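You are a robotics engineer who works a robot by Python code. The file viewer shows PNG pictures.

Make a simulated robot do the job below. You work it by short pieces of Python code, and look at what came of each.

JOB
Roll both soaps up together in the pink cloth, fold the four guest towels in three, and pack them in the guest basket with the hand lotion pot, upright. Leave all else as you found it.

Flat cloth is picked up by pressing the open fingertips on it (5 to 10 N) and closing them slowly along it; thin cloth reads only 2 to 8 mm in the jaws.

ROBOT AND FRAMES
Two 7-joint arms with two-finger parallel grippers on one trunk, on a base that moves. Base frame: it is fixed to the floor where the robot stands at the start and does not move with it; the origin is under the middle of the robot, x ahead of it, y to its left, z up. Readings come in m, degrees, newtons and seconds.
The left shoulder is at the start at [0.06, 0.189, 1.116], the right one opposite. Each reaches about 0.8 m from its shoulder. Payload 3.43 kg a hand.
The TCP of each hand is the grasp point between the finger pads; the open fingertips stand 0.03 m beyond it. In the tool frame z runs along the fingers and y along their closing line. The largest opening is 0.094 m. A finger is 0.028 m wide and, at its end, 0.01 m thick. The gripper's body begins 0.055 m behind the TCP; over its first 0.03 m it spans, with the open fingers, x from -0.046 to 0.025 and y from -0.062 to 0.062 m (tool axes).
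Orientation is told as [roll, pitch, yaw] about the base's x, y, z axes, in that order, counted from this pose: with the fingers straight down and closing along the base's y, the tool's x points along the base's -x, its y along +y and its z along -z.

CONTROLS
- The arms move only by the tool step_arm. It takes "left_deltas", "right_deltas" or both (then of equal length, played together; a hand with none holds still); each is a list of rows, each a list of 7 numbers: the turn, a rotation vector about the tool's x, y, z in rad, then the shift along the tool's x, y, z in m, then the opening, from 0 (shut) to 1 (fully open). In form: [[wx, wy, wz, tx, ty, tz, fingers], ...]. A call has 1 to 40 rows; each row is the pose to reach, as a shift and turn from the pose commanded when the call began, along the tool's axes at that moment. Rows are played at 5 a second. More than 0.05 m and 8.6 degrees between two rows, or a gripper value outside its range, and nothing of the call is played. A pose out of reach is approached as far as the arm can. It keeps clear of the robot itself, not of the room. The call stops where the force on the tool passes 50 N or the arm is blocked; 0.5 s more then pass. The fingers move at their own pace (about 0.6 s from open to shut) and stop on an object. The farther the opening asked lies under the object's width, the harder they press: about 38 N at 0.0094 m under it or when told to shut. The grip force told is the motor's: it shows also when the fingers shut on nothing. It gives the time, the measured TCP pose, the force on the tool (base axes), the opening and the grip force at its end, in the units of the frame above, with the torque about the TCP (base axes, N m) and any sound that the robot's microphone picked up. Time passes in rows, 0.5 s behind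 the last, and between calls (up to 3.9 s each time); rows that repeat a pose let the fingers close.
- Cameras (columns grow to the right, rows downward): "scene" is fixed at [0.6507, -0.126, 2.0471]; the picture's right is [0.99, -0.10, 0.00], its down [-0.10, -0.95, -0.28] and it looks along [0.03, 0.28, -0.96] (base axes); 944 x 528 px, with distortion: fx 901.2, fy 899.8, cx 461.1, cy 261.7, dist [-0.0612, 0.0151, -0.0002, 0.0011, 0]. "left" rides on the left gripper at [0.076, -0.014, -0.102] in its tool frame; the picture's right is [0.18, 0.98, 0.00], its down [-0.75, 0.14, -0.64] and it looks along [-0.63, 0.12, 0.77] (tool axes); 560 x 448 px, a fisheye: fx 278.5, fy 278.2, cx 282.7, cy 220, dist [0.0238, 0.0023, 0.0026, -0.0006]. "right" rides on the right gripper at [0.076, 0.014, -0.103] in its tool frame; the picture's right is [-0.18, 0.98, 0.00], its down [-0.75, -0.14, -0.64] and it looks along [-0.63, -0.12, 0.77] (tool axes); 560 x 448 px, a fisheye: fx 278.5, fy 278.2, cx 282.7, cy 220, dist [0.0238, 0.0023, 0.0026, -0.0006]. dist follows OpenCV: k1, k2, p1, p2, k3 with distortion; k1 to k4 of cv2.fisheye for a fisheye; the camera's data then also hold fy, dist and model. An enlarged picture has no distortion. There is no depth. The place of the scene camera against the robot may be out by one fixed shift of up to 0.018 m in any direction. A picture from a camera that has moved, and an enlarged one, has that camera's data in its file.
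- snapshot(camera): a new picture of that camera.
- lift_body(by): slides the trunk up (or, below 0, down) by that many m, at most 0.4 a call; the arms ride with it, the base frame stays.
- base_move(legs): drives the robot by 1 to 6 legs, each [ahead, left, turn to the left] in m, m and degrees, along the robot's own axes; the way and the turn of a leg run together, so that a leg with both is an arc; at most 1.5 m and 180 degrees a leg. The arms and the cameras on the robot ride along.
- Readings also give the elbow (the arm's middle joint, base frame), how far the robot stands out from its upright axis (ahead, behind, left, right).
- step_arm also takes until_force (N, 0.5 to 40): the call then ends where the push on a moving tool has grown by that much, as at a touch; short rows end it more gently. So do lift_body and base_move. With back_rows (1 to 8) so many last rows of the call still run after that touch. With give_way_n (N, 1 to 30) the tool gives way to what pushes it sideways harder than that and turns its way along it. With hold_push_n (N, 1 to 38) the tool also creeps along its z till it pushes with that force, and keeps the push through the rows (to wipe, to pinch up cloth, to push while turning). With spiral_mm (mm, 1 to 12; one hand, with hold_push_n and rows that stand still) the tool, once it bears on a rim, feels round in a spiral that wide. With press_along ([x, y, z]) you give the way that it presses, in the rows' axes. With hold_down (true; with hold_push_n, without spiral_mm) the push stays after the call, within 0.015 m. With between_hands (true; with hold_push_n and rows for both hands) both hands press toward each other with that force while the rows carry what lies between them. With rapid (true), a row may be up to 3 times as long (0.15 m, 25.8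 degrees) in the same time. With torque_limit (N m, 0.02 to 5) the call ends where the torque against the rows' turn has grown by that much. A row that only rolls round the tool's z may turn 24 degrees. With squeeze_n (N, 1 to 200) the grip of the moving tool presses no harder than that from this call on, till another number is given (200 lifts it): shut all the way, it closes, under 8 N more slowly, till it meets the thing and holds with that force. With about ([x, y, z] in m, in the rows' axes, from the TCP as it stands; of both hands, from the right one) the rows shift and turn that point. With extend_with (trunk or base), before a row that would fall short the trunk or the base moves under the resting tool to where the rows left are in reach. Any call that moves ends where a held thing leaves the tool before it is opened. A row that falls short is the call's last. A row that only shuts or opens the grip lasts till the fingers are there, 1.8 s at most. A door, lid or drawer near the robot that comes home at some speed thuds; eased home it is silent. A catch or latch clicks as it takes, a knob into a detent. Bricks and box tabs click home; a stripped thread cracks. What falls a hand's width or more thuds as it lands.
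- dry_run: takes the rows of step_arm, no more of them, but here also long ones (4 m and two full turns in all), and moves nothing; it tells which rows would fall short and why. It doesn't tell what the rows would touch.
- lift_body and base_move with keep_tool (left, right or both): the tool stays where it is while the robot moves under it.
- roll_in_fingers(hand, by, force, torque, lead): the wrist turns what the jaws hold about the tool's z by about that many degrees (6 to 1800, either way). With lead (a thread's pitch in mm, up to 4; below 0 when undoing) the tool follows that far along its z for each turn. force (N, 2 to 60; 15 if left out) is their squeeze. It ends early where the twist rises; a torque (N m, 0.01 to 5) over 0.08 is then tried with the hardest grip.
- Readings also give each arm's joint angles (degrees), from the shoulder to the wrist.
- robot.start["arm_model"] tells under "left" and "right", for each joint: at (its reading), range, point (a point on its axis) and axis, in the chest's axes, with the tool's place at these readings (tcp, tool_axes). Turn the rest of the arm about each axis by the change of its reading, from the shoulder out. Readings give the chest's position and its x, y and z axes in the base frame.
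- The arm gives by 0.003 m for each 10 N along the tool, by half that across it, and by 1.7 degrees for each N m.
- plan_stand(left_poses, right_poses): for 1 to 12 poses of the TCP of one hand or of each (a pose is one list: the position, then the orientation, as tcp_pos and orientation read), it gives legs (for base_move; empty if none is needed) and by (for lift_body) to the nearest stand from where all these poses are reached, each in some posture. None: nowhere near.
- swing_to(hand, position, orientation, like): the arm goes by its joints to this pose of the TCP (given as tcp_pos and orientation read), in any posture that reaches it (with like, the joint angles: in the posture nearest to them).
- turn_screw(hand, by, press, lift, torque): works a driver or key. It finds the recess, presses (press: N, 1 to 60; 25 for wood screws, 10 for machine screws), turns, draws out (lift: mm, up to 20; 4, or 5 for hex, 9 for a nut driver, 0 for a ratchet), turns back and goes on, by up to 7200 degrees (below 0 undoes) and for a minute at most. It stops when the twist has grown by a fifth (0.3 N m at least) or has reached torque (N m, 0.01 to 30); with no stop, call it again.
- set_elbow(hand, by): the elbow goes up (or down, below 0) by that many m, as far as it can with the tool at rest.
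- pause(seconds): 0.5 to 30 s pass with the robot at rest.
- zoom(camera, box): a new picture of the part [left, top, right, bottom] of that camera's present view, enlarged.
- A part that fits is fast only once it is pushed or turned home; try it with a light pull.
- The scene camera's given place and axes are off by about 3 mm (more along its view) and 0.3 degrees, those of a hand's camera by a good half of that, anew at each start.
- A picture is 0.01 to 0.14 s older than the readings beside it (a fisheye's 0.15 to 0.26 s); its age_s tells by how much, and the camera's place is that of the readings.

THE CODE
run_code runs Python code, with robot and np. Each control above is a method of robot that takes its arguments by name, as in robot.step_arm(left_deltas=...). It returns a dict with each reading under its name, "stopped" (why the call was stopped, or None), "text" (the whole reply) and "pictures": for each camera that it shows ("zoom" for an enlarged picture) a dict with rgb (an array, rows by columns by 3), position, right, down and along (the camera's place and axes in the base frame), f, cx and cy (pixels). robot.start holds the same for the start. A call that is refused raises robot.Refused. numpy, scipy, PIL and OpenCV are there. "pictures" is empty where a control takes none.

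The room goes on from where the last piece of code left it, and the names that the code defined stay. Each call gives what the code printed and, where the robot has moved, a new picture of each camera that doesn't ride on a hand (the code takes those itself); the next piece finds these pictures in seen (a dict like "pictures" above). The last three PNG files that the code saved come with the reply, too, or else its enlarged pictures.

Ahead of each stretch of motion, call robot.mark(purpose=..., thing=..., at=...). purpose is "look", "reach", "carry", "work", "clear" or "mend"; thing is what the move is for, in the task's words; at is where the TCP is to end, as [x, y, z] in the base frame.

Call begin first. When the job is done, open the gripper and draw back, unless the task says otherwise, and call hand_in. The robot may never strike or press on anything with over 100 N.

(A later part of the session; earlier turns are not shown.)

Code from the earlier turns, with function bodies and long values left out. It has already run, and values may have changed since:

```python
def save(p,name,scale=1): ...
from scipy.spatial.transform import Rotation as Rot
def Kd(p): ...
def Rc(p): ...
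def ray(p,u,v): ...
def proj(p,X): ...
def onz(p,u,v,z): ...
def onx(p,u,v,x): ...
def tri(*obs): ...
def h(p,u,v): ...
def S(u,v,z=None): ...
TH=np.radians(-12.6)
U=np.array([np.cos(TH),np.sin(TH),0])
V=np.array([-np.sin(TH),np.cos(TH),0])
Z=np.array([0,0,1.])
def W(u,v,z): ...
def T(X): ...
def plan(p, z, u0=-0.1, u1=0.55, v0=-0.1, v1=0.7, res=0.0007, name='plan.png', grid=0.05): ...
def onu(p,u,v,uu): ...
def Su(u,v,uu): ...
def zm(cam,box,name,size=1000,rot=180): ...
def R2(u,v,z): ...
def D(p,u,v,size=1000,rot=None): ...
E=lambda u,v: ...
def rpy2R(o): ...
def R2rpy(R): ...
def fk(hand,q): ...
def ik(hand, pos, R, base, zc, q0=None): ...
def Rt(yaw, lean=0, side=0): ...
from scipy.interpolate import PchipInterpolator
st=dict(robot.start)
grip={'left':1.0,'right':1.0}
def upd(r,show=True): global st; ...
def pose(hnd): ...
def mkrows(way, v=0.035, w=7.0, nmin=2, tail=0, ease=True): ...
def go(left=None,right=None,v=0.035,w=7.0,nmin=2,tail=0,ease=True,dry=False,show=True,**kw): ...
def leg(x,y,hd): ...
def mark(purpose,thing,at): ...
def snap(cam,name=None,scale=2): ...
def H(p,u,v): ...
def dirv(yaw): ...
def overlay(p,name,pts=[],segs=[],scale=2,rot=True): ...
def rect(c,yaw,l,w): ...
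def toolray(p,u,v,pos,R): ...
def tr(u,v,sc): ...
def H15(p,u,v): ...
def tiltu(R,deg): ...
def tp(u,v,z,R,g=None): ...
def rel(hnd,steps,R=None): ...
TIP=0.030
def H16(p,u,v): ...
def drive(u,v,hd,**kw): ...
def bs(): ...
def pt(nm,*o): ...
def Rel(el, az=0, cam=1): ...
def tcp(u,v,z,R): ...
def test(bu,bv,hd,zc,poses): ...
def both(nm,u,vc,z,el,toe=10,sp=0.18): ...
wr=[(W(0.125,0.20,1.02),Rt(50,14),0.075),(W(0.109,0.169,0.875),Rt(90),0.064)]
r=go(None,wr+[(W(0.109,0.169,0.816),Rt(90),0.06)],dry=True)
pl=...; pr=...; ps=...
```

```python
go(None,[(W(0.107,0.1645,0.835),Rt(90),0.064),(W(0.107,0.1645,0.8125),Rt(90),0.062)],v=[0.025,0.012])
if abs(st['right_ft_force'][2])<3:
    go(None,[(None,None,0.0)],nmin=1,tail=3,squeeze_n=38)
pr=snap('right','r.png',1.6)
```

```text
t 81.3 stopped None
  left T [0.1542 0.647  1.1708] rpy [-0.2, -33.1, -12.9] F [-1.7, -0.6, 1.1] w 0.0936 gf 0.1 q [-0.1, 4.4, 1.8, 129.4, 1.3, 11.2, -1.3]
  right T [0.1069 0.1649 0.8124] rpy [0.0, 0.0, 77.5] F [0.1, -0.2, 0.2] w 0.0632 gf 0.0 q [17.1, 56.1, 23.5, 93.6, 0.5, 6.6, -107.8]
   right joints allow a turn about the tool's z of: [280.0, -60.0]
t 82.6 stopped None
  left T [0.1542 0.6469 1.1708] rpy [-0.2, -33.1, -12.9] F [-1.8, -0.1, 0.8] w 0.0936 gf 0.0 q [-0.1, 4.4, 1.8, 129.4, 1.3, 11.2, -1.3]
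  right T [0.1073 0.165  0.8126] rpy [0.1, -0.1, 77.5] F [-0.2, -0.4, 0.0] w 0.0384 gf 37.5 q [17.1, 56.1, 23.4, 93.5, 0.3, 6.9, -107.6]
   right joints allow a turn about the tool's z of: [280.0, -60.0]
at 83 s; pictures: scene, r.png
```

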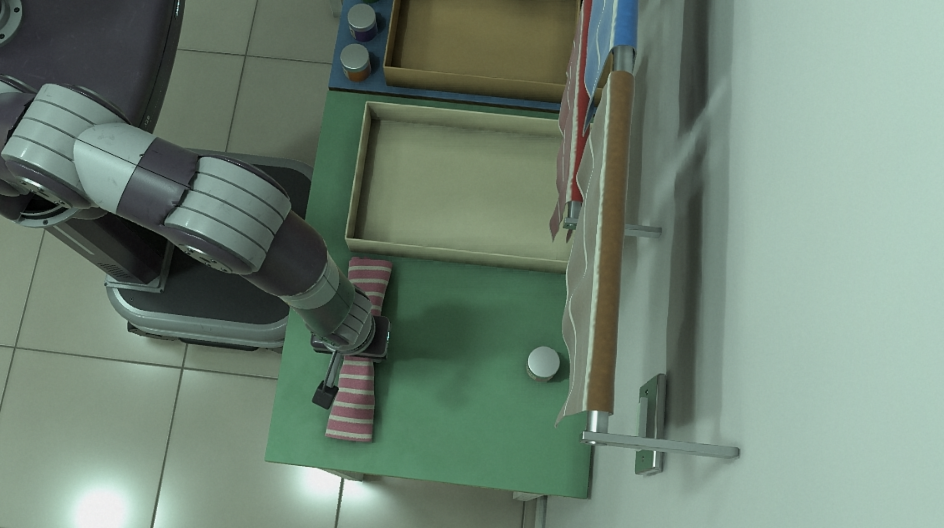

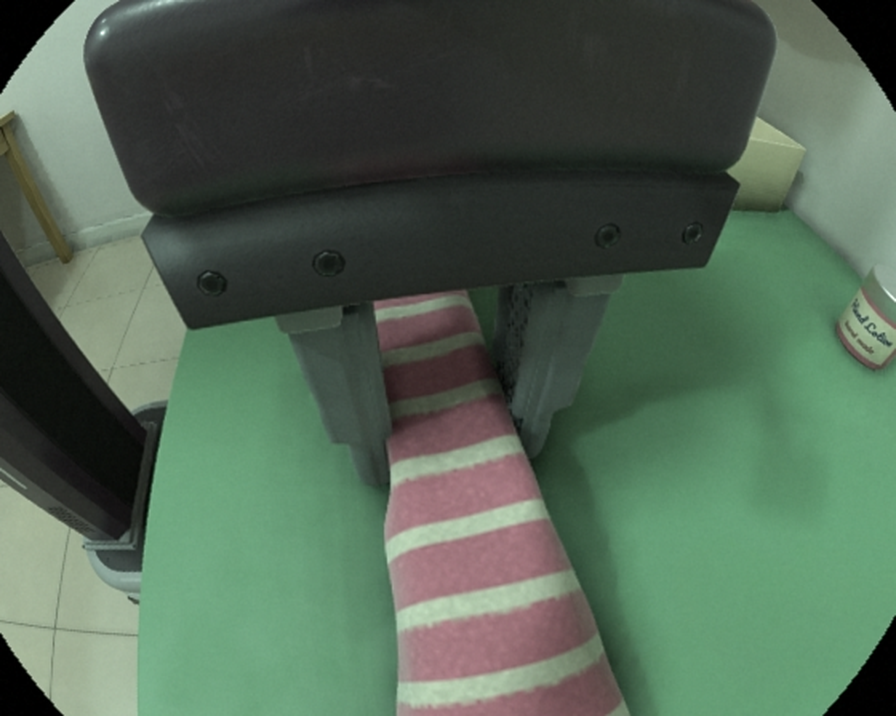

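```python
mark('carry','soap roll',W(0.24,0.484,0.818))
prA=pr
go(None,rel('right',[(0.003,0,0.04,None)]),v=0.012)
pr=snap('right','r.png',1.6)
zs=zm('scene',[270,240,440,450],'z3.png',1000)
zl=zm('left',[0,0,110,110],'z1.png',800)
```

```text
t 84.0 stopped None
  left T [0.1543 0.6469 1.1708] rpy [-0.2, -33.1, -12.9] F [-1.7, -0.4, 0.8] w 0.0936 gf 0.0 q [-0.1, 4.4, 1.8, 129.4, 1.3, 11.2, -1.3]
  right T [0.1098 0.1644 0.8527] rpy [0.0, -0.1, 77.5] F [0.1, -0.1, -1.4] w 0.0384 gf 37.4 q [17.1, 49.4, 22.7, 97.9, 0.3, 10.0, -107.5]
   right joints allow a turn about the tool's z of: [280.0, -60.0]
at 85 s; pictures: scene, r.png, z3.png, z1.png
```

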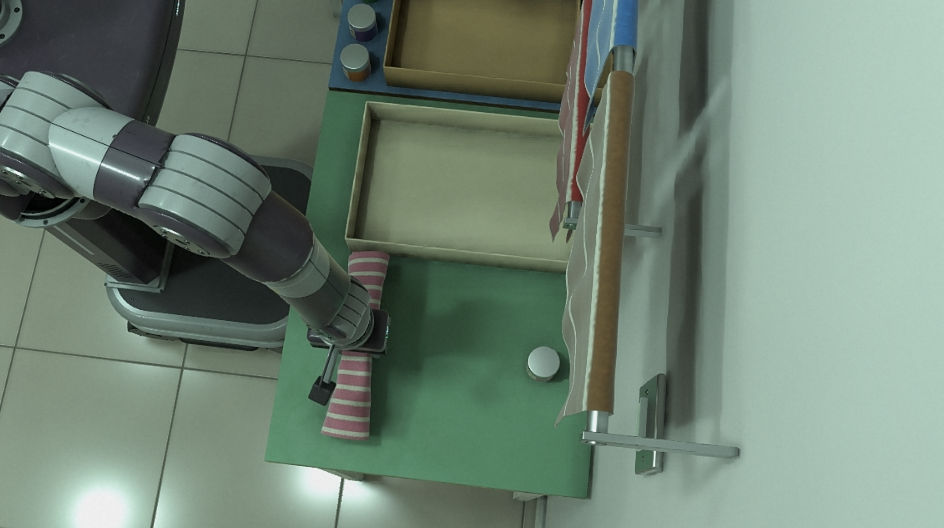

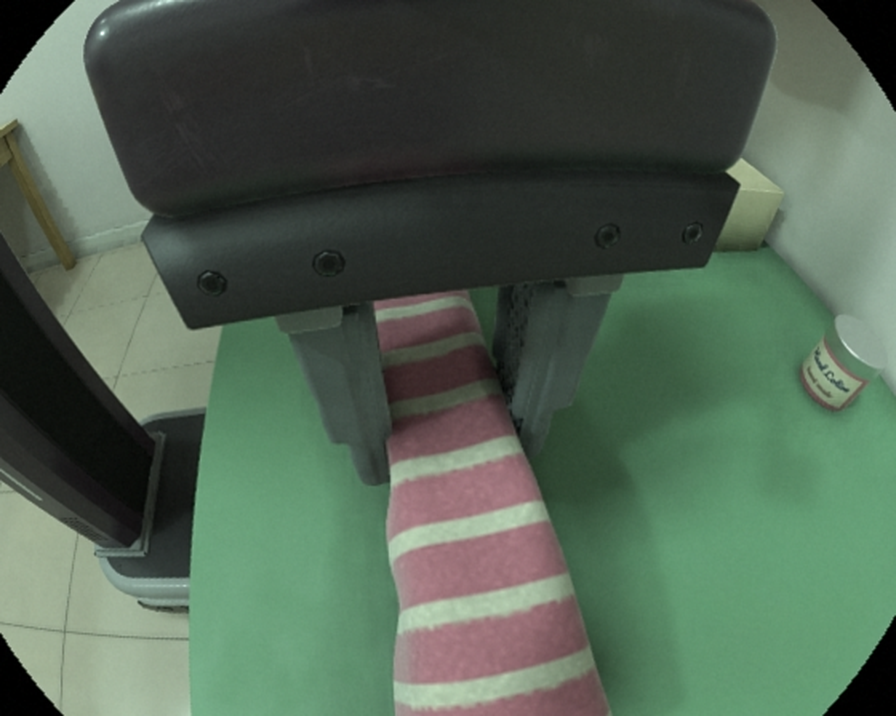

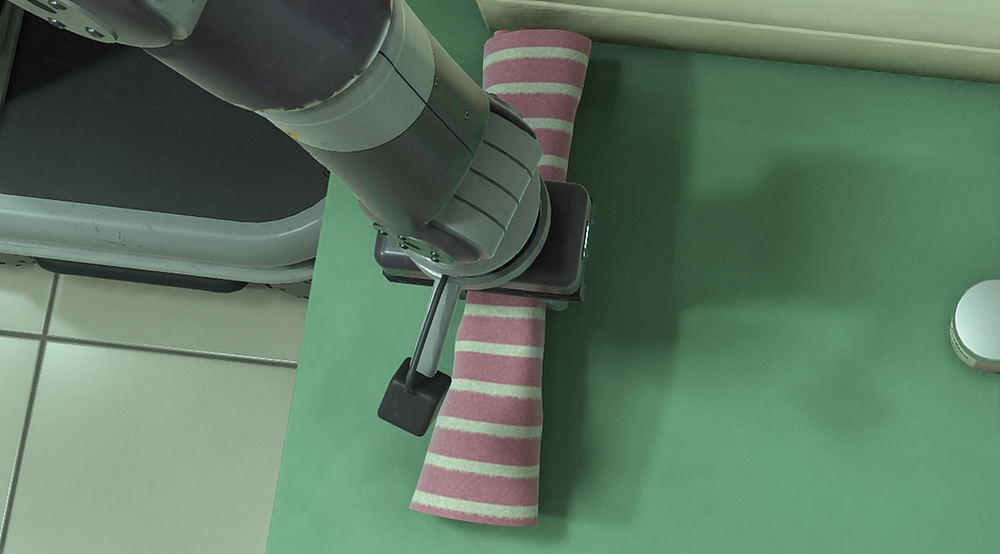

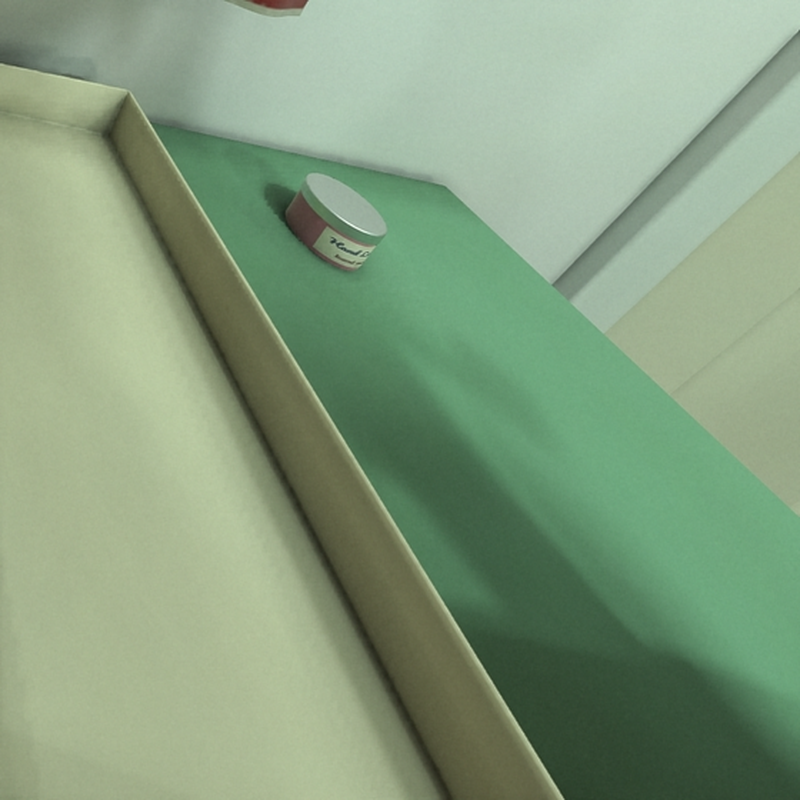

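```python
wr=[(W(0.125,0.175,0.91),Rt(82),None),(W(0.20,0.30,0.93),Rt(38),None),(W(0.238,0.395,0.912),Rt(3),None),(W(0.24,0.41,0.878),Rt(0),None)]
r=go(None,wr,dry=True,v=0.025,w=6)
if 'every row is in reach' in r['text']:
    go(None,wr,v=0.025,w=6)
    pr=snap('right');pl=snap('left')
    bk=lambda z,i=0:[(W(0.073+i,0.314+i,z),W(0.428-i,0.314+i,z)),(W(0.073+i,0.533-i,z),W(0.428-i,0.533-i,z)),(W(0.073+i,0.314+i,z),W(0.073+i,0.533-i,z)),(W(0.428-i,0.314+i,z),W(0.428-i,0.533-i,z))]
    overlay(pr,'r.png',[],bk(0.833)+bk(0.781,0.005))
    zl=zm('left',[60,0,260,140],'z1.png',900)
```

```text
19 rows; every row is in reach
t 89.3 stopped None
  left T [0.1542 0.6479 1.1705] rpy [-0.2, -33.1, -12.9] F [-1.8, -0.4, 0.7] w 0.0936 gf 0.0 q [-0.1, 4.3, 1.8, 129.5, 1.3, 11.2, -1.3]
  right T [0.2415 0.4102 0.878 ] rpy [0.0, 0.1, -12.9] F [0.2, -0.1, -1.6] w 0.0381 gf 37.3 q [-16.2, 64.8, 9.3, 68.5, 0.0, 37.4, 16.4]
   right joints allow a turn about the tool's z of: [150.0, -190.0]
at 89 s; pictures: scene, r.png, z1.png
```

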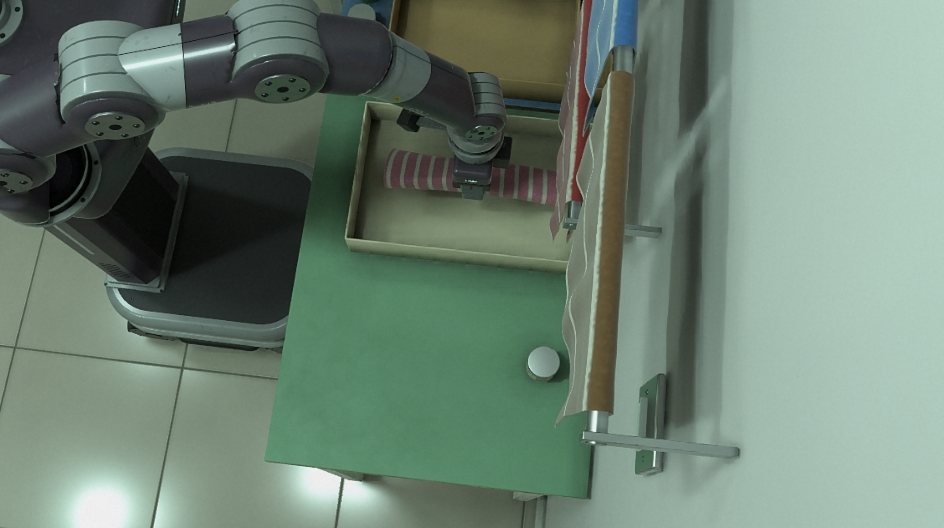

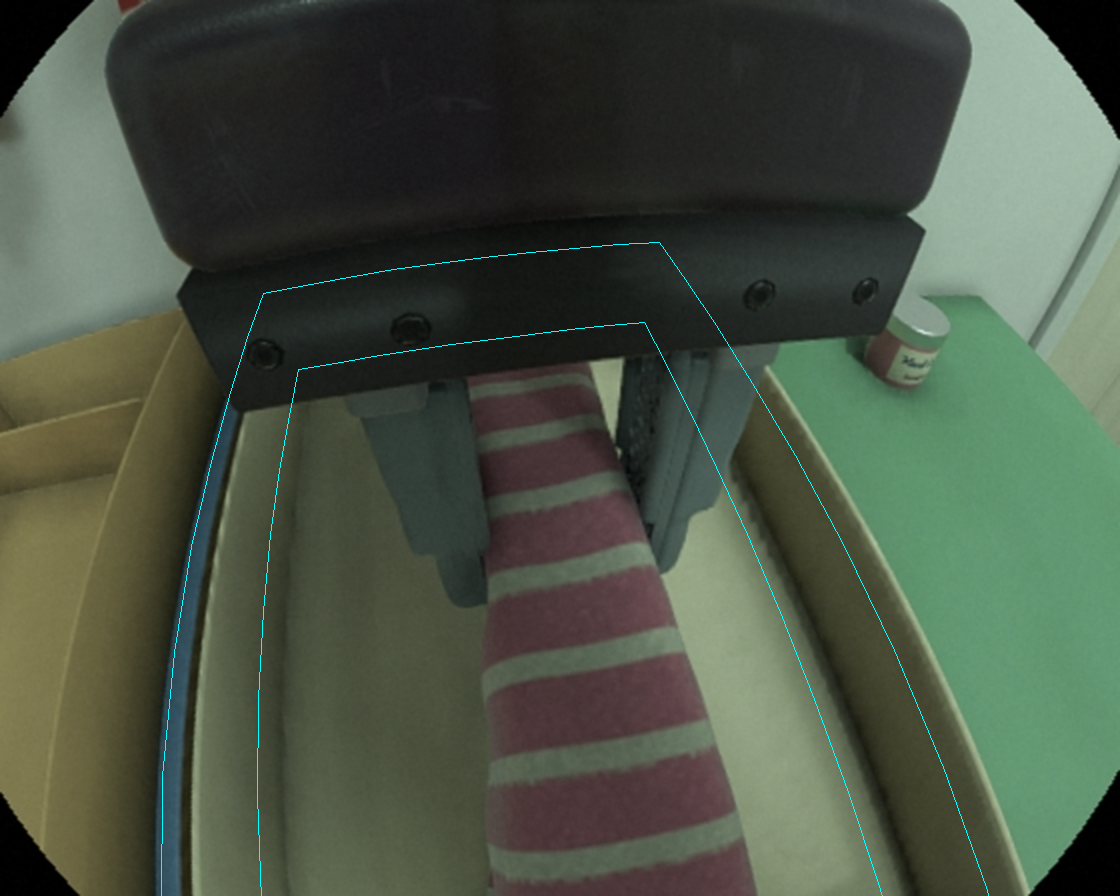

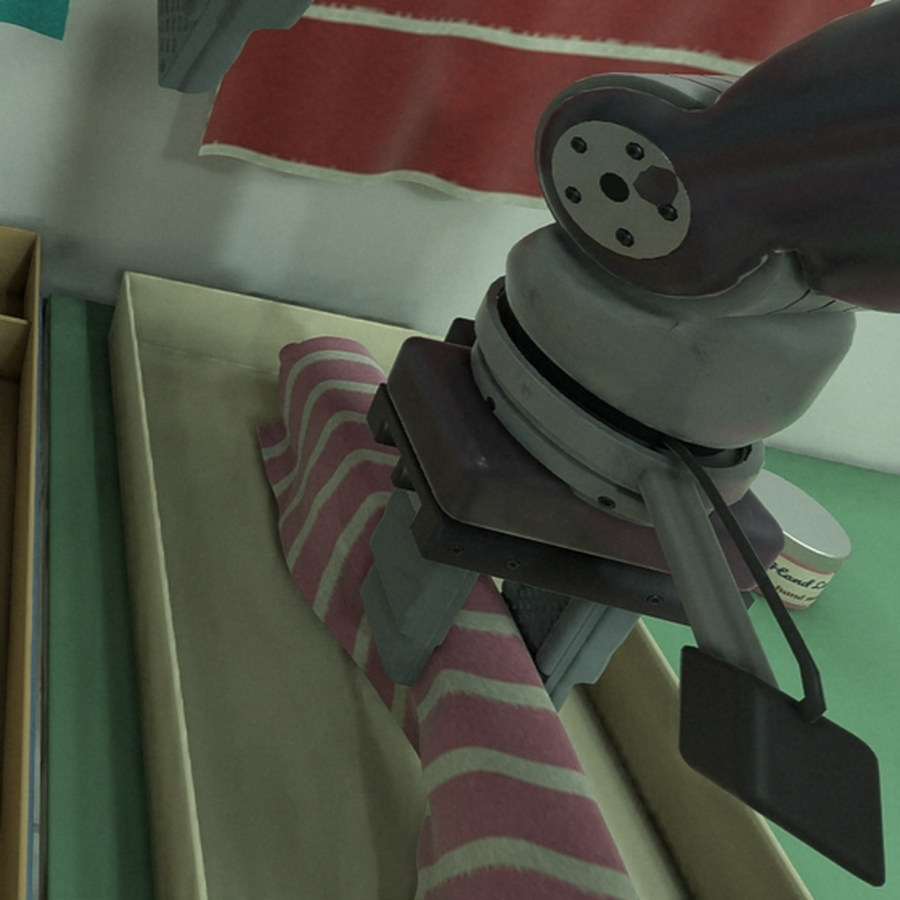

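```python
for z in (0.826,0.833): print(z,'left rim',T(onz(*H(pr,213,600),z)),T(onz(*H(pr,194,800),z)),'right rim',T(onz(*H(pr,860,525),z)),T(onz(*H(pr,975,770),z)))
for z in (0.776,0.782): print(z,'left floor',T(onz(*H(pr,287,600),z)),T(onz(*H(pr,284,800),z)),'right floor',T(onz(*H(pr,790,580),z)),T(onz(*H(pr,885,800),z)))
```

```text
0.826 left rim [0.2518 0.5244 0.826 ] [0.1852 0.5258 0.826 ] right rim [0.2393 0.2977 0.826 ] [0.145  0.2974 0.826 ]
0.833 left rim [0.2479 0.5199 0.833 ] [0.1843 0.5212 0.833 ] right rim [0.2359 0.3034 0.833 ] [0.1459 0.3031 0.833 ]
0.776 left floor [0.2759 0.5189 0.776 ] [0.1918 0.519  0.776 ] right floor [0.2455 0.3055 0.776 ] [0.1449 0.3023 0.776 ]
0.782 left floor [0.2727 0.5161 0.782 ] [0.191  0.5162 0.782 ] right floor [0.2432 0.309  0.782 ] [0.1455 0.3059 0.782 ]
at 89 s; pictures: none, as the robot has not moved
```

```python
go(None,rel('right',[(0,0.012,-0.016,None),(0,0.034,-0.030,None),(0,0.056,-0.048,None),(0,0.063,-0.059,None)]),v=[0.012,0.012,0.012,0.006])
pr=snap('right','r.png',1.6);zl=zm('left',[60,0,260,140],'z1.png',900)
```

```text
t 91.9 stopped None
  left T [0.154  0.6481 1.1706] rpy [-0.3, -33.1, -12.9] F [-1.7, -0.5, 0.6] w 0.0936 gf 0.2 q [-0.1, 4.3, 1.8, 129.5, 1.3, 11.2, -1.3]
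  right T [0.2415 0.4732 0.8187] rpy [-0.1, 0.1, -12.9] F [0.1, 0.0, -1.0] w 0.0381 gf 37.2 q [-22.9, 79.2, 6.0, 54.4, -0.1, 40.4, 23.2]
   right joints allow a turn about the tool's z of: [150.0, -190.0]
at 92 s; pictures: scene, r.png, z1.png
```

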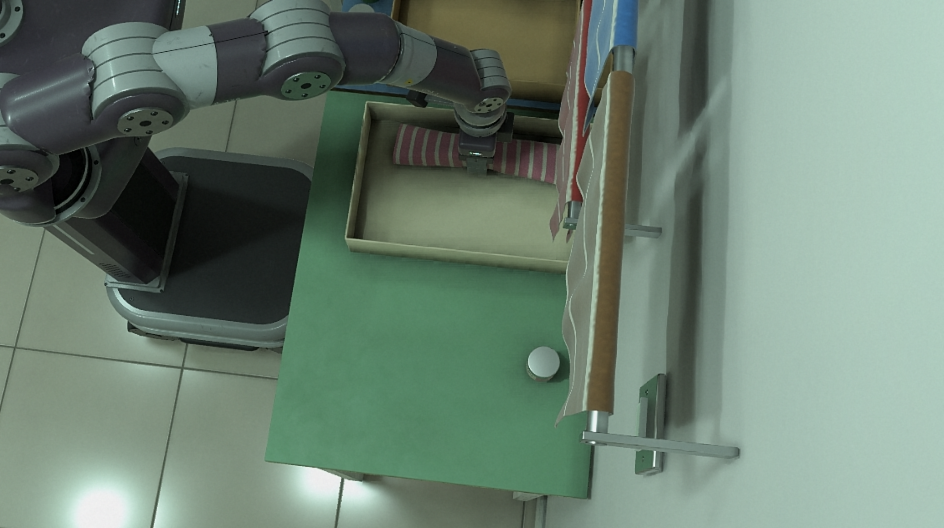

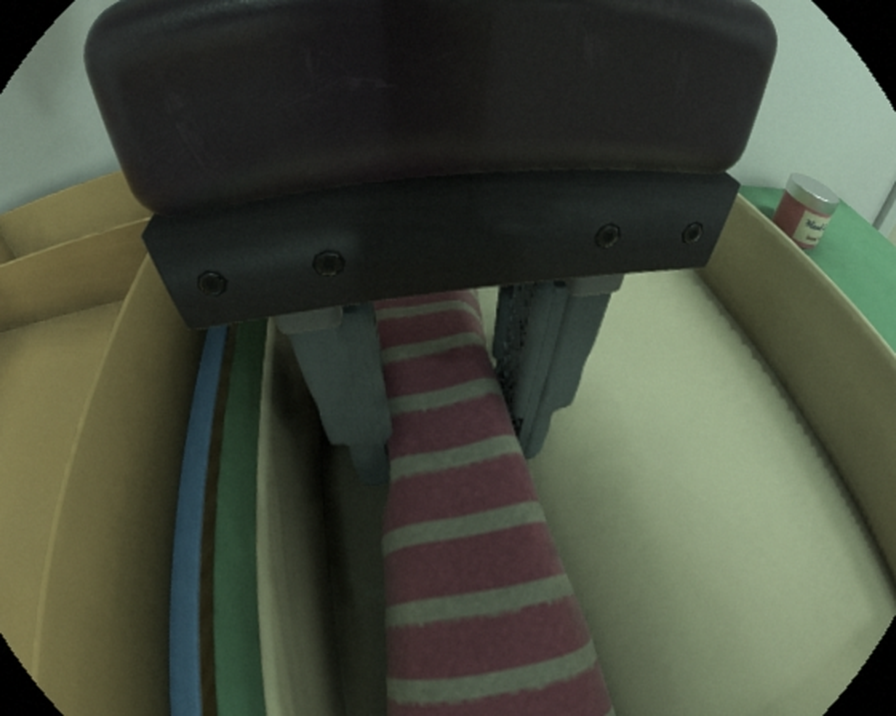

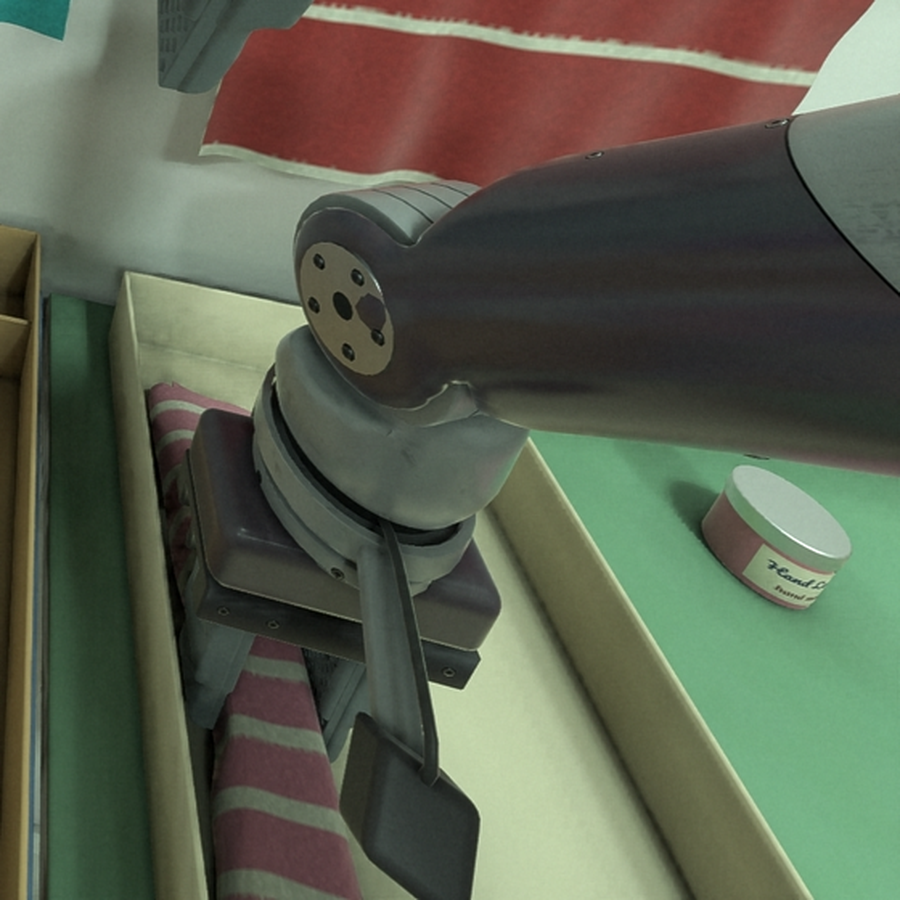

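```python
go(None,rel('right',[(0,0,-0.003,None)]),v=0.003,nmin=2)
mark('clear','soap roll',pose('right')[0]+0.1*Z)
go(None,rel('right',[(0,0,0,0.047)]),nmin=2,show=False)
p=pose('right')[0]
go(None,[(p+0.045*Z,Rt(0),0.047),(W(0.25,0.42,0.97),Rt(-25,8),0.06)],v=[0.018,0.035])
mark('reach','red guest towel',W(0.34,0.31,1.0))
drive(-0.39,0.40,0)
zs=zm('scene',[340,90,600,280],'z3.png',1200)
```

```text
t 92.9 stopped None
  left T [0.1539 0.6482 1.1706] rpy [-0.3, -33.1, -12.9] F [-1.3, -0.7, 0.5] w 0.0936 gf 0.0 q [-0.1, 4.3, 1.8, 129.5, 1.3, 11.2, -1.3]
  right T [0.2416 0.4726 0.8166] rpy [-0.1, 0.1, -12.9] F [0.1, 0.1, 0.7] w 0.0381 gf 37.3 q [-22.8, 79.6, 6.0, 54.0, -0.1, 40.4, 23.1]
   right joints allow a turn about the tool's z of: [150.0, -190.0]
t 95.7 stopped None
  left T [0.1541 0.6479 1.1706] rpy [-0.3, -33.1, -12.9] F [-2.1, -0.7, 0.4] w 0.0936 gf 0.1 q [-0.1, 4.4, 1.8, 129.4, 1.3, 11.2, -1.3]
  right T [0.25   0.4201 0.9706] rpy [0.1, -8.3, -37.5] F [-0.3, 0.1, -0.2] w 0.0592 gf 0.0 q [-19.3, 50.1, 10.5, 76.5, -9.5, 37.1, 51.3]
   right joints allow a turn about the tool's z of: [120.0, -220.0]
t 97.4 stopped None
  left T [0.0564 0.5888 1.1716] rpy [-0.2, -33.2, -12.5] F [-1.5, -0.6, 0.9] w 0.0936 gf 0.0 q [-0.1, 4.3, 1.8, 129.5, 1.3, 11.2, -1.3]
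  right T [0.1533 0.362  0.9714] rpy [0.0, -8.4, -37.0] F [-0.4, -0.1, -0.2] w 0.0592 gf 0.0 q [-19.4, 50.0, 10.6, 76.6, -9.6, 37.1, 51.4]
base T [-0.3945  0.4002] hd 0.0 chest z 1.1994
at 97 s; pictures: scene, z3.png
```

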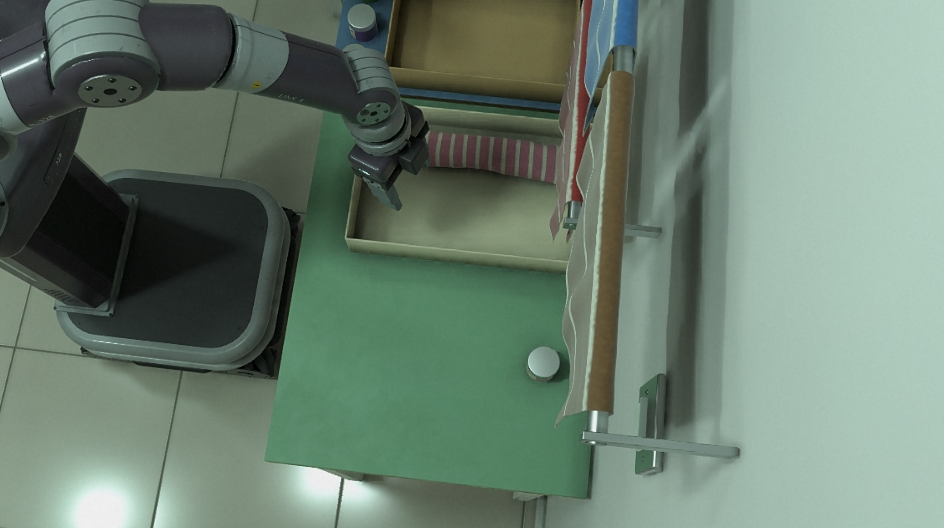

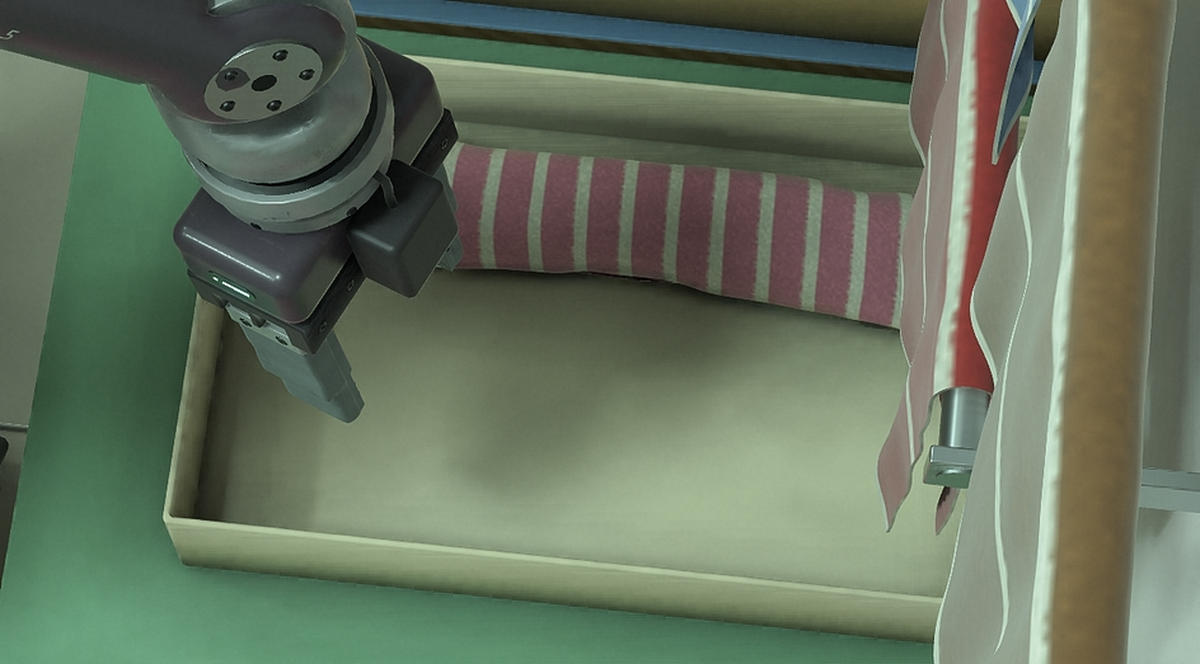

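```python
def shoulder(hnd):
    x,y,hd=st['robot x, y, heading'];a=np.radians(hd);s=0.189 if hnd=='left' else -0.189
    c=st['chest position']
    return T([c[0]+0.058*np.cos(a)-s*np.sin(a),c[1]+0.058*np.sin(a)+s*np.cos(a),c[2]])
def Rarm(hnd,u,v,el,roll=-90):
    s=shoulder(hnd);az=np.degrees(np.arctan2(v-s[1],u-s[0]))
    return Rot.from_euler('z',az,degrees=True).as_matrix()@Rot.from_rotvec(-V*np.radians(el+90)).as_matrix()@Rt(roll)
def ta(hnd,u,v,z,el,g=None,roll=-90): return tp(u,v,z,Rarm(hnd,u,v,el,roll),g)
wl=[ta('left',0.16,0.55,1.08,-40,0.08,-35),ta('left',0.25,0.505,1.02,-10,0.07,-75),ta('left',0.30,0.497,1.0,20,0.066)]
wr=[ta('right',0.19,0.335,0.965,-48,0.066,-55),ta('right',0.25,0.312,0.985,-12,0.066,-80),ta('right',0.30,0.307,1.0,20,0.066)]
r=go(wl+[ta('left',0.365,0.493,1.015,28)],wr+[ta('right',0.365,0.313,1.015,28)],dry=True,w=7.5)
if 'every row is in reach' in r['text']:
    mark('reach','red guest towel',wl[-1][0])
    go(wl,wr,w=7.5)
    pl=snap('left','l.png');pr=snap('right','r.png')
```

```text
21 rows; left hand would fall short: row 10, 11, 12, 13, 14, 15, 16, 17, 18, 19, 20, 21 (row 10: joint 3, 5 at its end (1 is at the shoulder); short by 0.017 m and 7.0 degrees; another posture of the arm reaches the last pose; with extend_with the robot looks for a place from which the rows are in reach)
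at 97 s; pictures: scene
```

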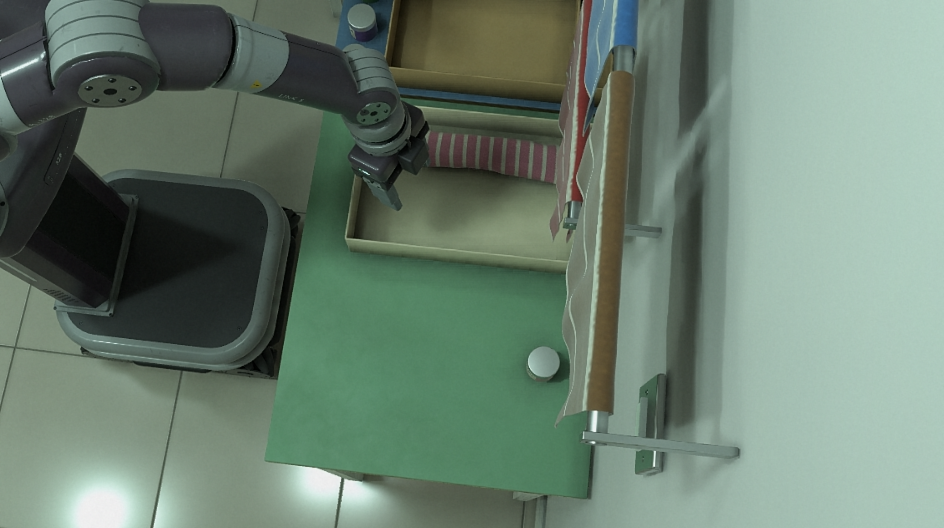

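```python
def params(hnd):
    p,R=pose(hnd);t=T(p+TIP*R[:,2]);s=shoulder(hnd);az=np.arctan2(t[1]-s[1],t[0]-s[0]);f=np.cos(az)*U+np.sin(az)*V
    el=np.degrees(np.arctan2(R[:,2]@Z,R[:,2]@f));Q=Rarm(hnd,t[0],t[1],el,0).T@R
    roll=-np.degrees(np.arctan2(Q[1,0]-Q[0,1],Q[0,0]+Q[1,1]))
    return [*t,el,roll,grip[hnd]*0.094]
def sweep(hnd,keys,k=6,last=None):
    # keys: (u,v,z of the fingertips, elevation, roll, opening); last: exact final orientation, blended in over the last stretch
    K=[params(hnd)]
    for q in keys: K.append([K[-1][i] if x is None else x for i,x in enumerate(q)])
    K=np.array(K,float);n=len(keys);ss=np.arange(1,n*k+1)/k
    Q=PchipInterpolator(np.arange(n+1),K)(ss)
    c0=Rot.from_matrix(Rarm(hnd,*K[0,[0,1,3,4]]).T@pose(hnd)[1]).as_rotvec()
    c1=np.zeros(3) if last is None else Rot.from_matrix(Rarm(hnd,*K[-1,[0,1,3,4]]).T@last).as_rotvec()
    out=[]
    for s,q in zip(ss,Q):
        R=Rarm(hnd,q[0],q[1],q[3],q[4])@Rot.from_rotvec(c0*max(0,1-s)+c1*max(0,s-(n-1))).as_matrix()
        out.append(tp(q[0],q[1],q[2],R,max(0,q[5])))
    return out
import inspect
src=inspect.getsource(mkrows) if False else None
def mkrows(way,v=0.035,w=7.0,nmin=2,tail=0,ease=True):
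    tr={}
    for hnd,ws in way.items():
        p0,Rs=pose(hnd);P=[p0];Rr=[Rs];G=[grip[hnd]]
        for p,R,g in ws:
            P.append(P[-1] if p is None else np.array(p,float));Rr.append(Rr[-1] if R is None else R);G.append(G[-1] if g is None else min(1,g/0.094))
        tr[hnd]=(np.array(P),Rr,np.array(G))
    m=len(P);cost=np.zeros(m-1)
    vv=np.repeat(v,(m-1)//len(v)) if np.ndim(v) else np.full(m-1,v)
    for P,Rr,G in tr.values():
        for i in range(m-1):
            cost[i]=max(cost[i],np.linalg.norm(P[i+1]-P[i])/vv[i],np.degrees(Rot.from_matrix(Rr[i].T@Rr[i+1]).magnitude())/w,0.05)
    s=np.r_[0,np.cumsum(cost)]
    n=max(nmin,int(np.ceil(s[-1]+(1.5 if ease else 0))))
    while True:
        wt=np.ones(n)
        if ease and n>=4: wt[0]=0.5;wt[-1]=0.35;wt[-2]=0.75
        ss=np.cumsum(wt)/wt.sum()*s[-1];out={};ok=True
        for hnd,(P,Rr,G) in tr.items():
            Pi=PchipInterpolator(s,P)(ss);Gi=np.clip(np.interp(ss,s,G),0,1);rows=[];pp=P[0];Rp=Rr[0]
            for k,x in enumerate(ss):
                i=min(np.searchsorted(s,x-1e-9)-1,m-2);i=max(i,0);f=(x-s[i])/cost[i]
                R=Rr[i]@Rot.from_rotvec(f*Rot.from_matrix(Rr[i].T@Rr[i+1]).as_rotvec()).as_matrix()
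                if np.linalg.norm(Pi[k]-pp)>0.048 or np.degrees(Rot.from_matrix(Rp.T@R).magnitude())>8.3: ok=False
                pp=Pi[k];Rp=R
                rows.append([*Rot.from_matrix(Rr[0].T@R).as_rotvec(),*(Rr[0].T@(Pi[k]-P[0])),Gi[k]])
            out[hnd+'_deltas']=[[float(a) for a in r] for r in rows+[rows[-1]]*tail]
        if ok: return out
        n+=1
def safe(wl,wr,purpose,thing,**kw):
    dk={k:kw[k] for k in ('v','w','nmin','tail','ease') if k in kw}
    r=go(wl,wr,dry=True,**dk)
    if 'every row is in reach' not in r['text']: raise RuntimeError('dry run falls short')
    mark(purpose,thing,(wl or wr)[-1][0]);return go(wl,wr,**kw)
print(np.round(params('left'),3),np.round(params('right'),3))
kl=[(0.17,0.545,1.07,-35,-40,0.08),(0.30,0.497,1.0,20,-90,0.066)]
kr=[(0.21,0.33,0.96,-35,-60,0.066),(0.30,0.307,1.0,20,-90,0.066)]
r=go(sweep('left',kl+[(0.365,0.493,1.015,28,-90,None)]),sweep('right',kr+[(0.365,0.313,1.015,28,-90,None)]),dry=True,w=7.5)
```

```text
[  0.073   0.589   1.146 -56.8     0.116   0.094] [  0.157   0.36    0.942 -83.668 -40.974   0.06 ]
21 rows; right hand would fall short: row 7, 8, 9, 10, 11, 12, 13, 14, 15, 16, 17, 18, 19, 20, 21 (row 7: joint 3 at its end (1 is at the shoulder); short by 0.005 m and 6.0 degrees; another posture of the arm reaches the last pose; with extend_with the robot looks for a place from which the rows are in reach)
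at 97 s; pictures: scene
```

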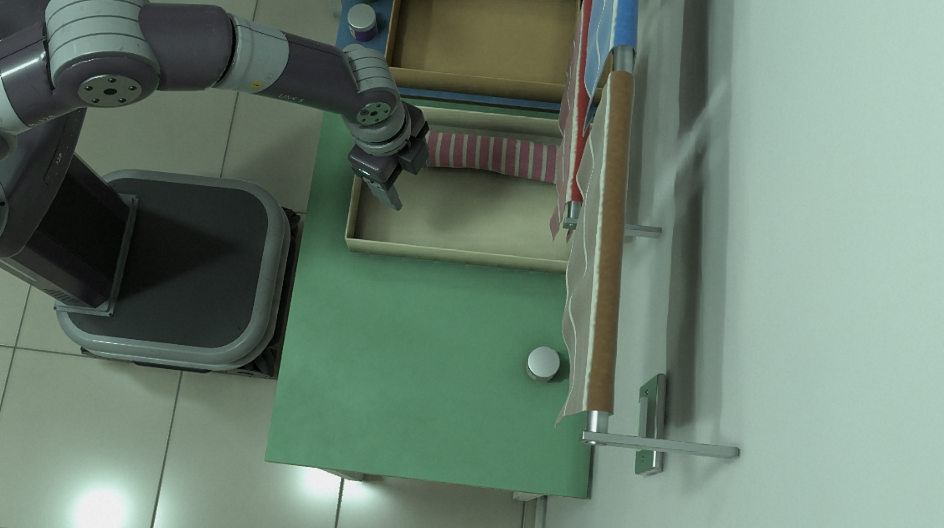

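```python
kl=[(0.10,0.575,1.125,-52,-12,0.09),(0.19,0.535,1.06,-28,-48,0.08),(0.30,0.497,1.0,20,-90,0.066)]
kr=[(0.175,0.345,0.945,-70,-48,0.062),(0.22,0.325,0.965,-30,-66,0.066),(0.30,0.307,1.0,20,-90,0.066)]
r=go(sweep('left',kl+[(0.365,0.493,1.015,28,-90,None)]),sweep('right',kr+[(0.365,0.313,1.015,28,-90,None)]),dry=True,w=7.5)
if 'every row is in reach' in r['text']:
    safe(sweep('left',kl),sweep('right',kr),'reach','red guest towel',w=7.5)
    pl=snap('left','l.png');pr=snap('right','r.png')
```

```text
21 rows; every row is in reach
19 rows; every row is in reach
t 101.7 stopped None
  left T [0.2726 0.5011 0.989 ] rpy [110.0, -0.3, -110.8] F [-1.8, -2.7, -0.2] w 0.0676 gf 0.1 q [-8.6, 79.7, 19.1, 64.6, 0.2, -93.6, -89.8]
  right T [0.2729 0.3032 0.9894] rpy [109.8, -0.1, -94.0] F [-1.6, -0.6, 1.7] w 0.0651 gf 0.0 q [-8.4, 74.8, 30.5, 55.8, 0.0, -91.1, 89.9]
   left joints allow a turn about the tool's z of: [80.0, -260.0] | right joints allow a turn about the tool's z of: [80.0, -260.0]
at 102 s; pictures: scene, l.png, r.png
```

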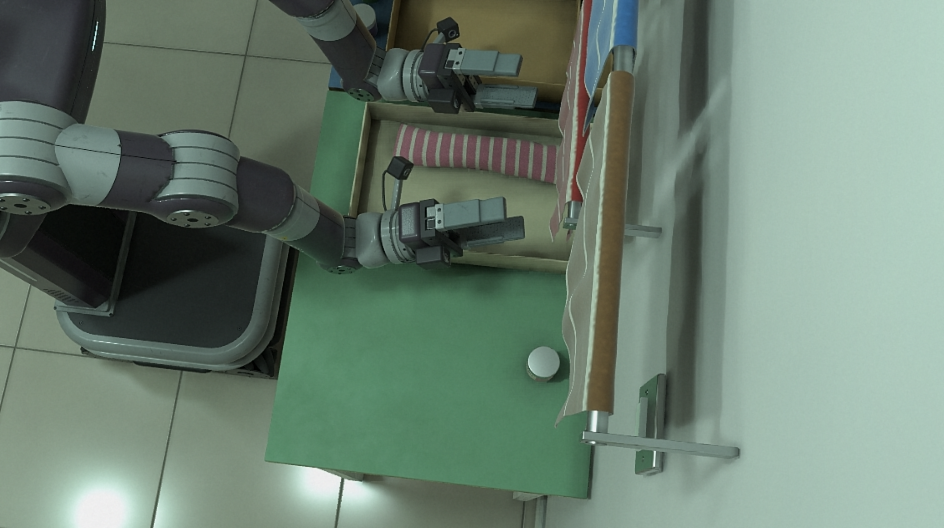

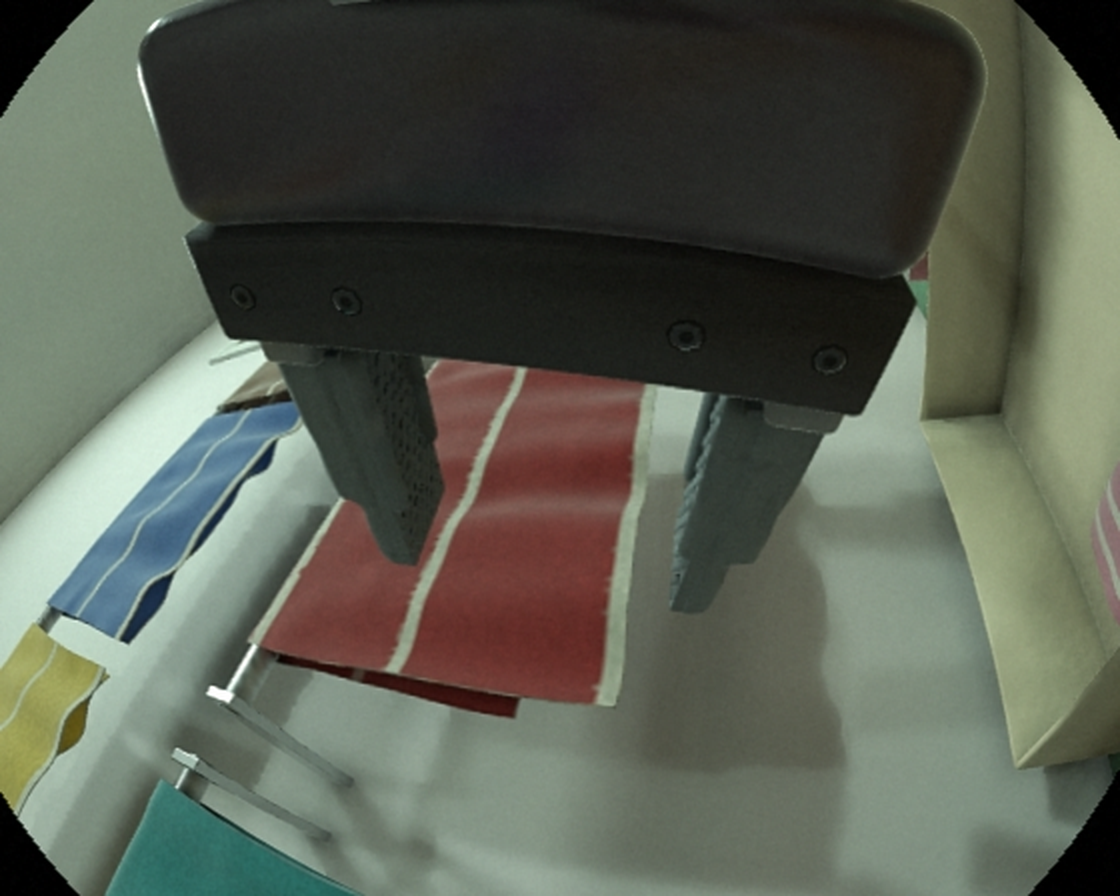

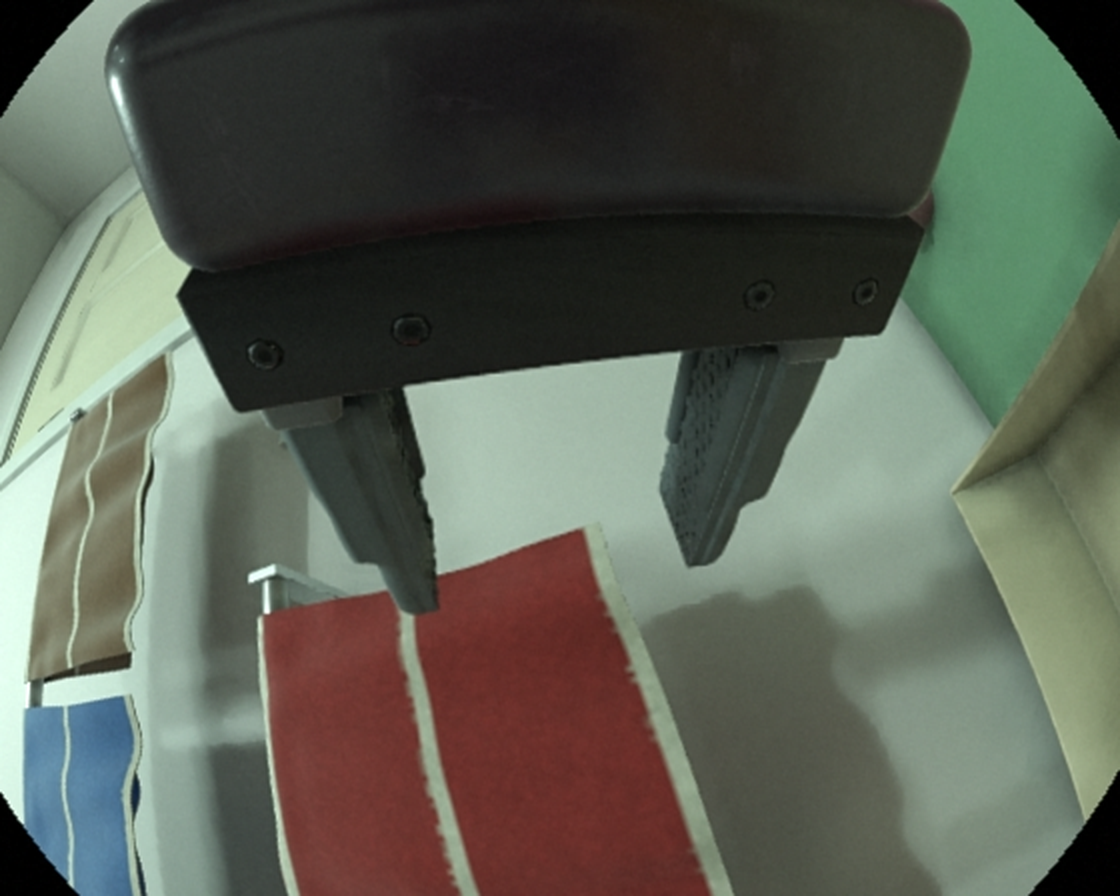

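```python
pt('right corner',H(pr,598,522),D(zs,890,531,1200))
pt('top right',H(pr,262,618),D(zs,936,392,1200))
pt('basket far right',H(pr,952,493),H(pl,921,420))
for q in ((890,531),(877,470),(908,365),(900,320),(903,250),(918,170),(908,120),(922,30)): print('hem',T(onz(*D(zs,*q,1200),1.0)))
print('back hem',T(onz(*D(zs,940,533,1200),1.025)))
for uu in (0.347,0.354):
    print(uu,'L corner',T(onu(*H(pl,615,706),uu)),'stripe',T(onu(*H(pl,393,672),uu)),'top',T(onu(*H(pl,252,641),uu)),'back',T(onu(*H(pl,515,717),uu+0.018)),'hem',T(onu(*H(pl,628,610),uu)))
    print(uu,'R corner',T(onu(*H(pr,598,522),uu)),'top',T(onu(*H(pr,262,618),uu)),'hem',T(onu(*H(pr,640,630),uu)),T(onu(*H(pr,728,880),uu)),'stripe',T(onu(*H(pr,462,880),uu)))
print('L basket far-left',T(onz(*H(pl,1019,768),0.833)),T(onz(*H(pl,921,420),0.833)),'R far right',T(onz(*H(pr,952,493),0.833)))
```

```text
right corner [0.3539 0.2874 0.9943] [0.0051, 0.0051]
top right [0.3537 0.279  1.161 ] [0.0036, 0.0036]
basket far right [0.4156 0.3097 0.8368] [0.0042, 0.0042]
hem [0.3553 0.2905 1.    ]
hem [0.3487 0.3125 1.    ]
hem [0.3561 0.353  1.    ]
hem [0.3517 0.3698 1.    ]
hem [0.3504 0.3968 1.    ]
hem [0.353  0.4286 1.    ]
hem [0.3477 0.4479 1.    ]
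hem [0.3496 0.4845 1.    ]
back hem [0.3706 0.2836 1.025 ]
0.347 L corner [0.347  0.5214 0.9878] stripe [0.347  0.5178 1.0734] top [0.347  0.5158 1.1614] back [0.365  0.5212 1.0287] hem [0.347  0.4856 0.9896]
0.347 R corner [0.347 0.285 0.992] top [0.347  0.2785 1.1533] hem [0.347  0.3274 0.9888] [0.347  0.4154 0.9844] stripe [0.347  0.3987 1.0719]
0.354 L corner [0.354  0.5183 0.99  ] stripe [0.354  0.5146 1.0795] top [0.354  0.5124 1.1715] back [0.372  0.5184 1.0323] hem [0.354  0.4809 0.9919]
0.354 R corner [0.354  0.282  0.9929] top [0.354  0.2753 1.1603] hem [0.354  0.3261 0.9896] [0.354  0.4173 0.985 ] stripe [0.354  0.4    1.0758]
L basket far-left [0.4356 0.5181 0.833 ] [0.4345 0.2892 0.833 ] R far right [0.4139 0.3093 0.833 ]
at 102 s; pictures: none, as the robot has not moved
```

```python
safe(sweep('left',[(0.366,0.490,1.006,28,-90,0.064)]),sweep('right',[(0.366,0.314,1.006,28,-90,0.064)]),'reach','red guest towel',v=0.02)
zl=zm('left',[170,50,390,270],'z1.png',700);zr=zm('right',[170,50,390,270],'z2.png',700)
```

```text
5 rows; every row is in reach
t 103.9 stopped None
  left T [0.3398 0.4929 0.9916] rpy [117.9, 0.2, -110.8] F [-1.4, -3.0, -0.2] w 0.0645 gf 0.0 q [-8.3, 104.4, 2.1, 33.6, -0.2, -78.0, -90.1]
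  right T [0.3398 0.3101 0.9912] rpy [118.1, 0.1, -94.0] F [-1.6, -0.4, 2.1] w 0.0651 gf 0.1 q [-8.1, 102.7, 8.4, 27.1, -0.3, -76.5, 90.2]
   left joints allow a turn about the tool's z of: [80.0, -260.0] | right joints allow a turn about the tool's z of: [80.0, -260.0]
at 104 s; pictures: scene, z1.png, z2.png
```

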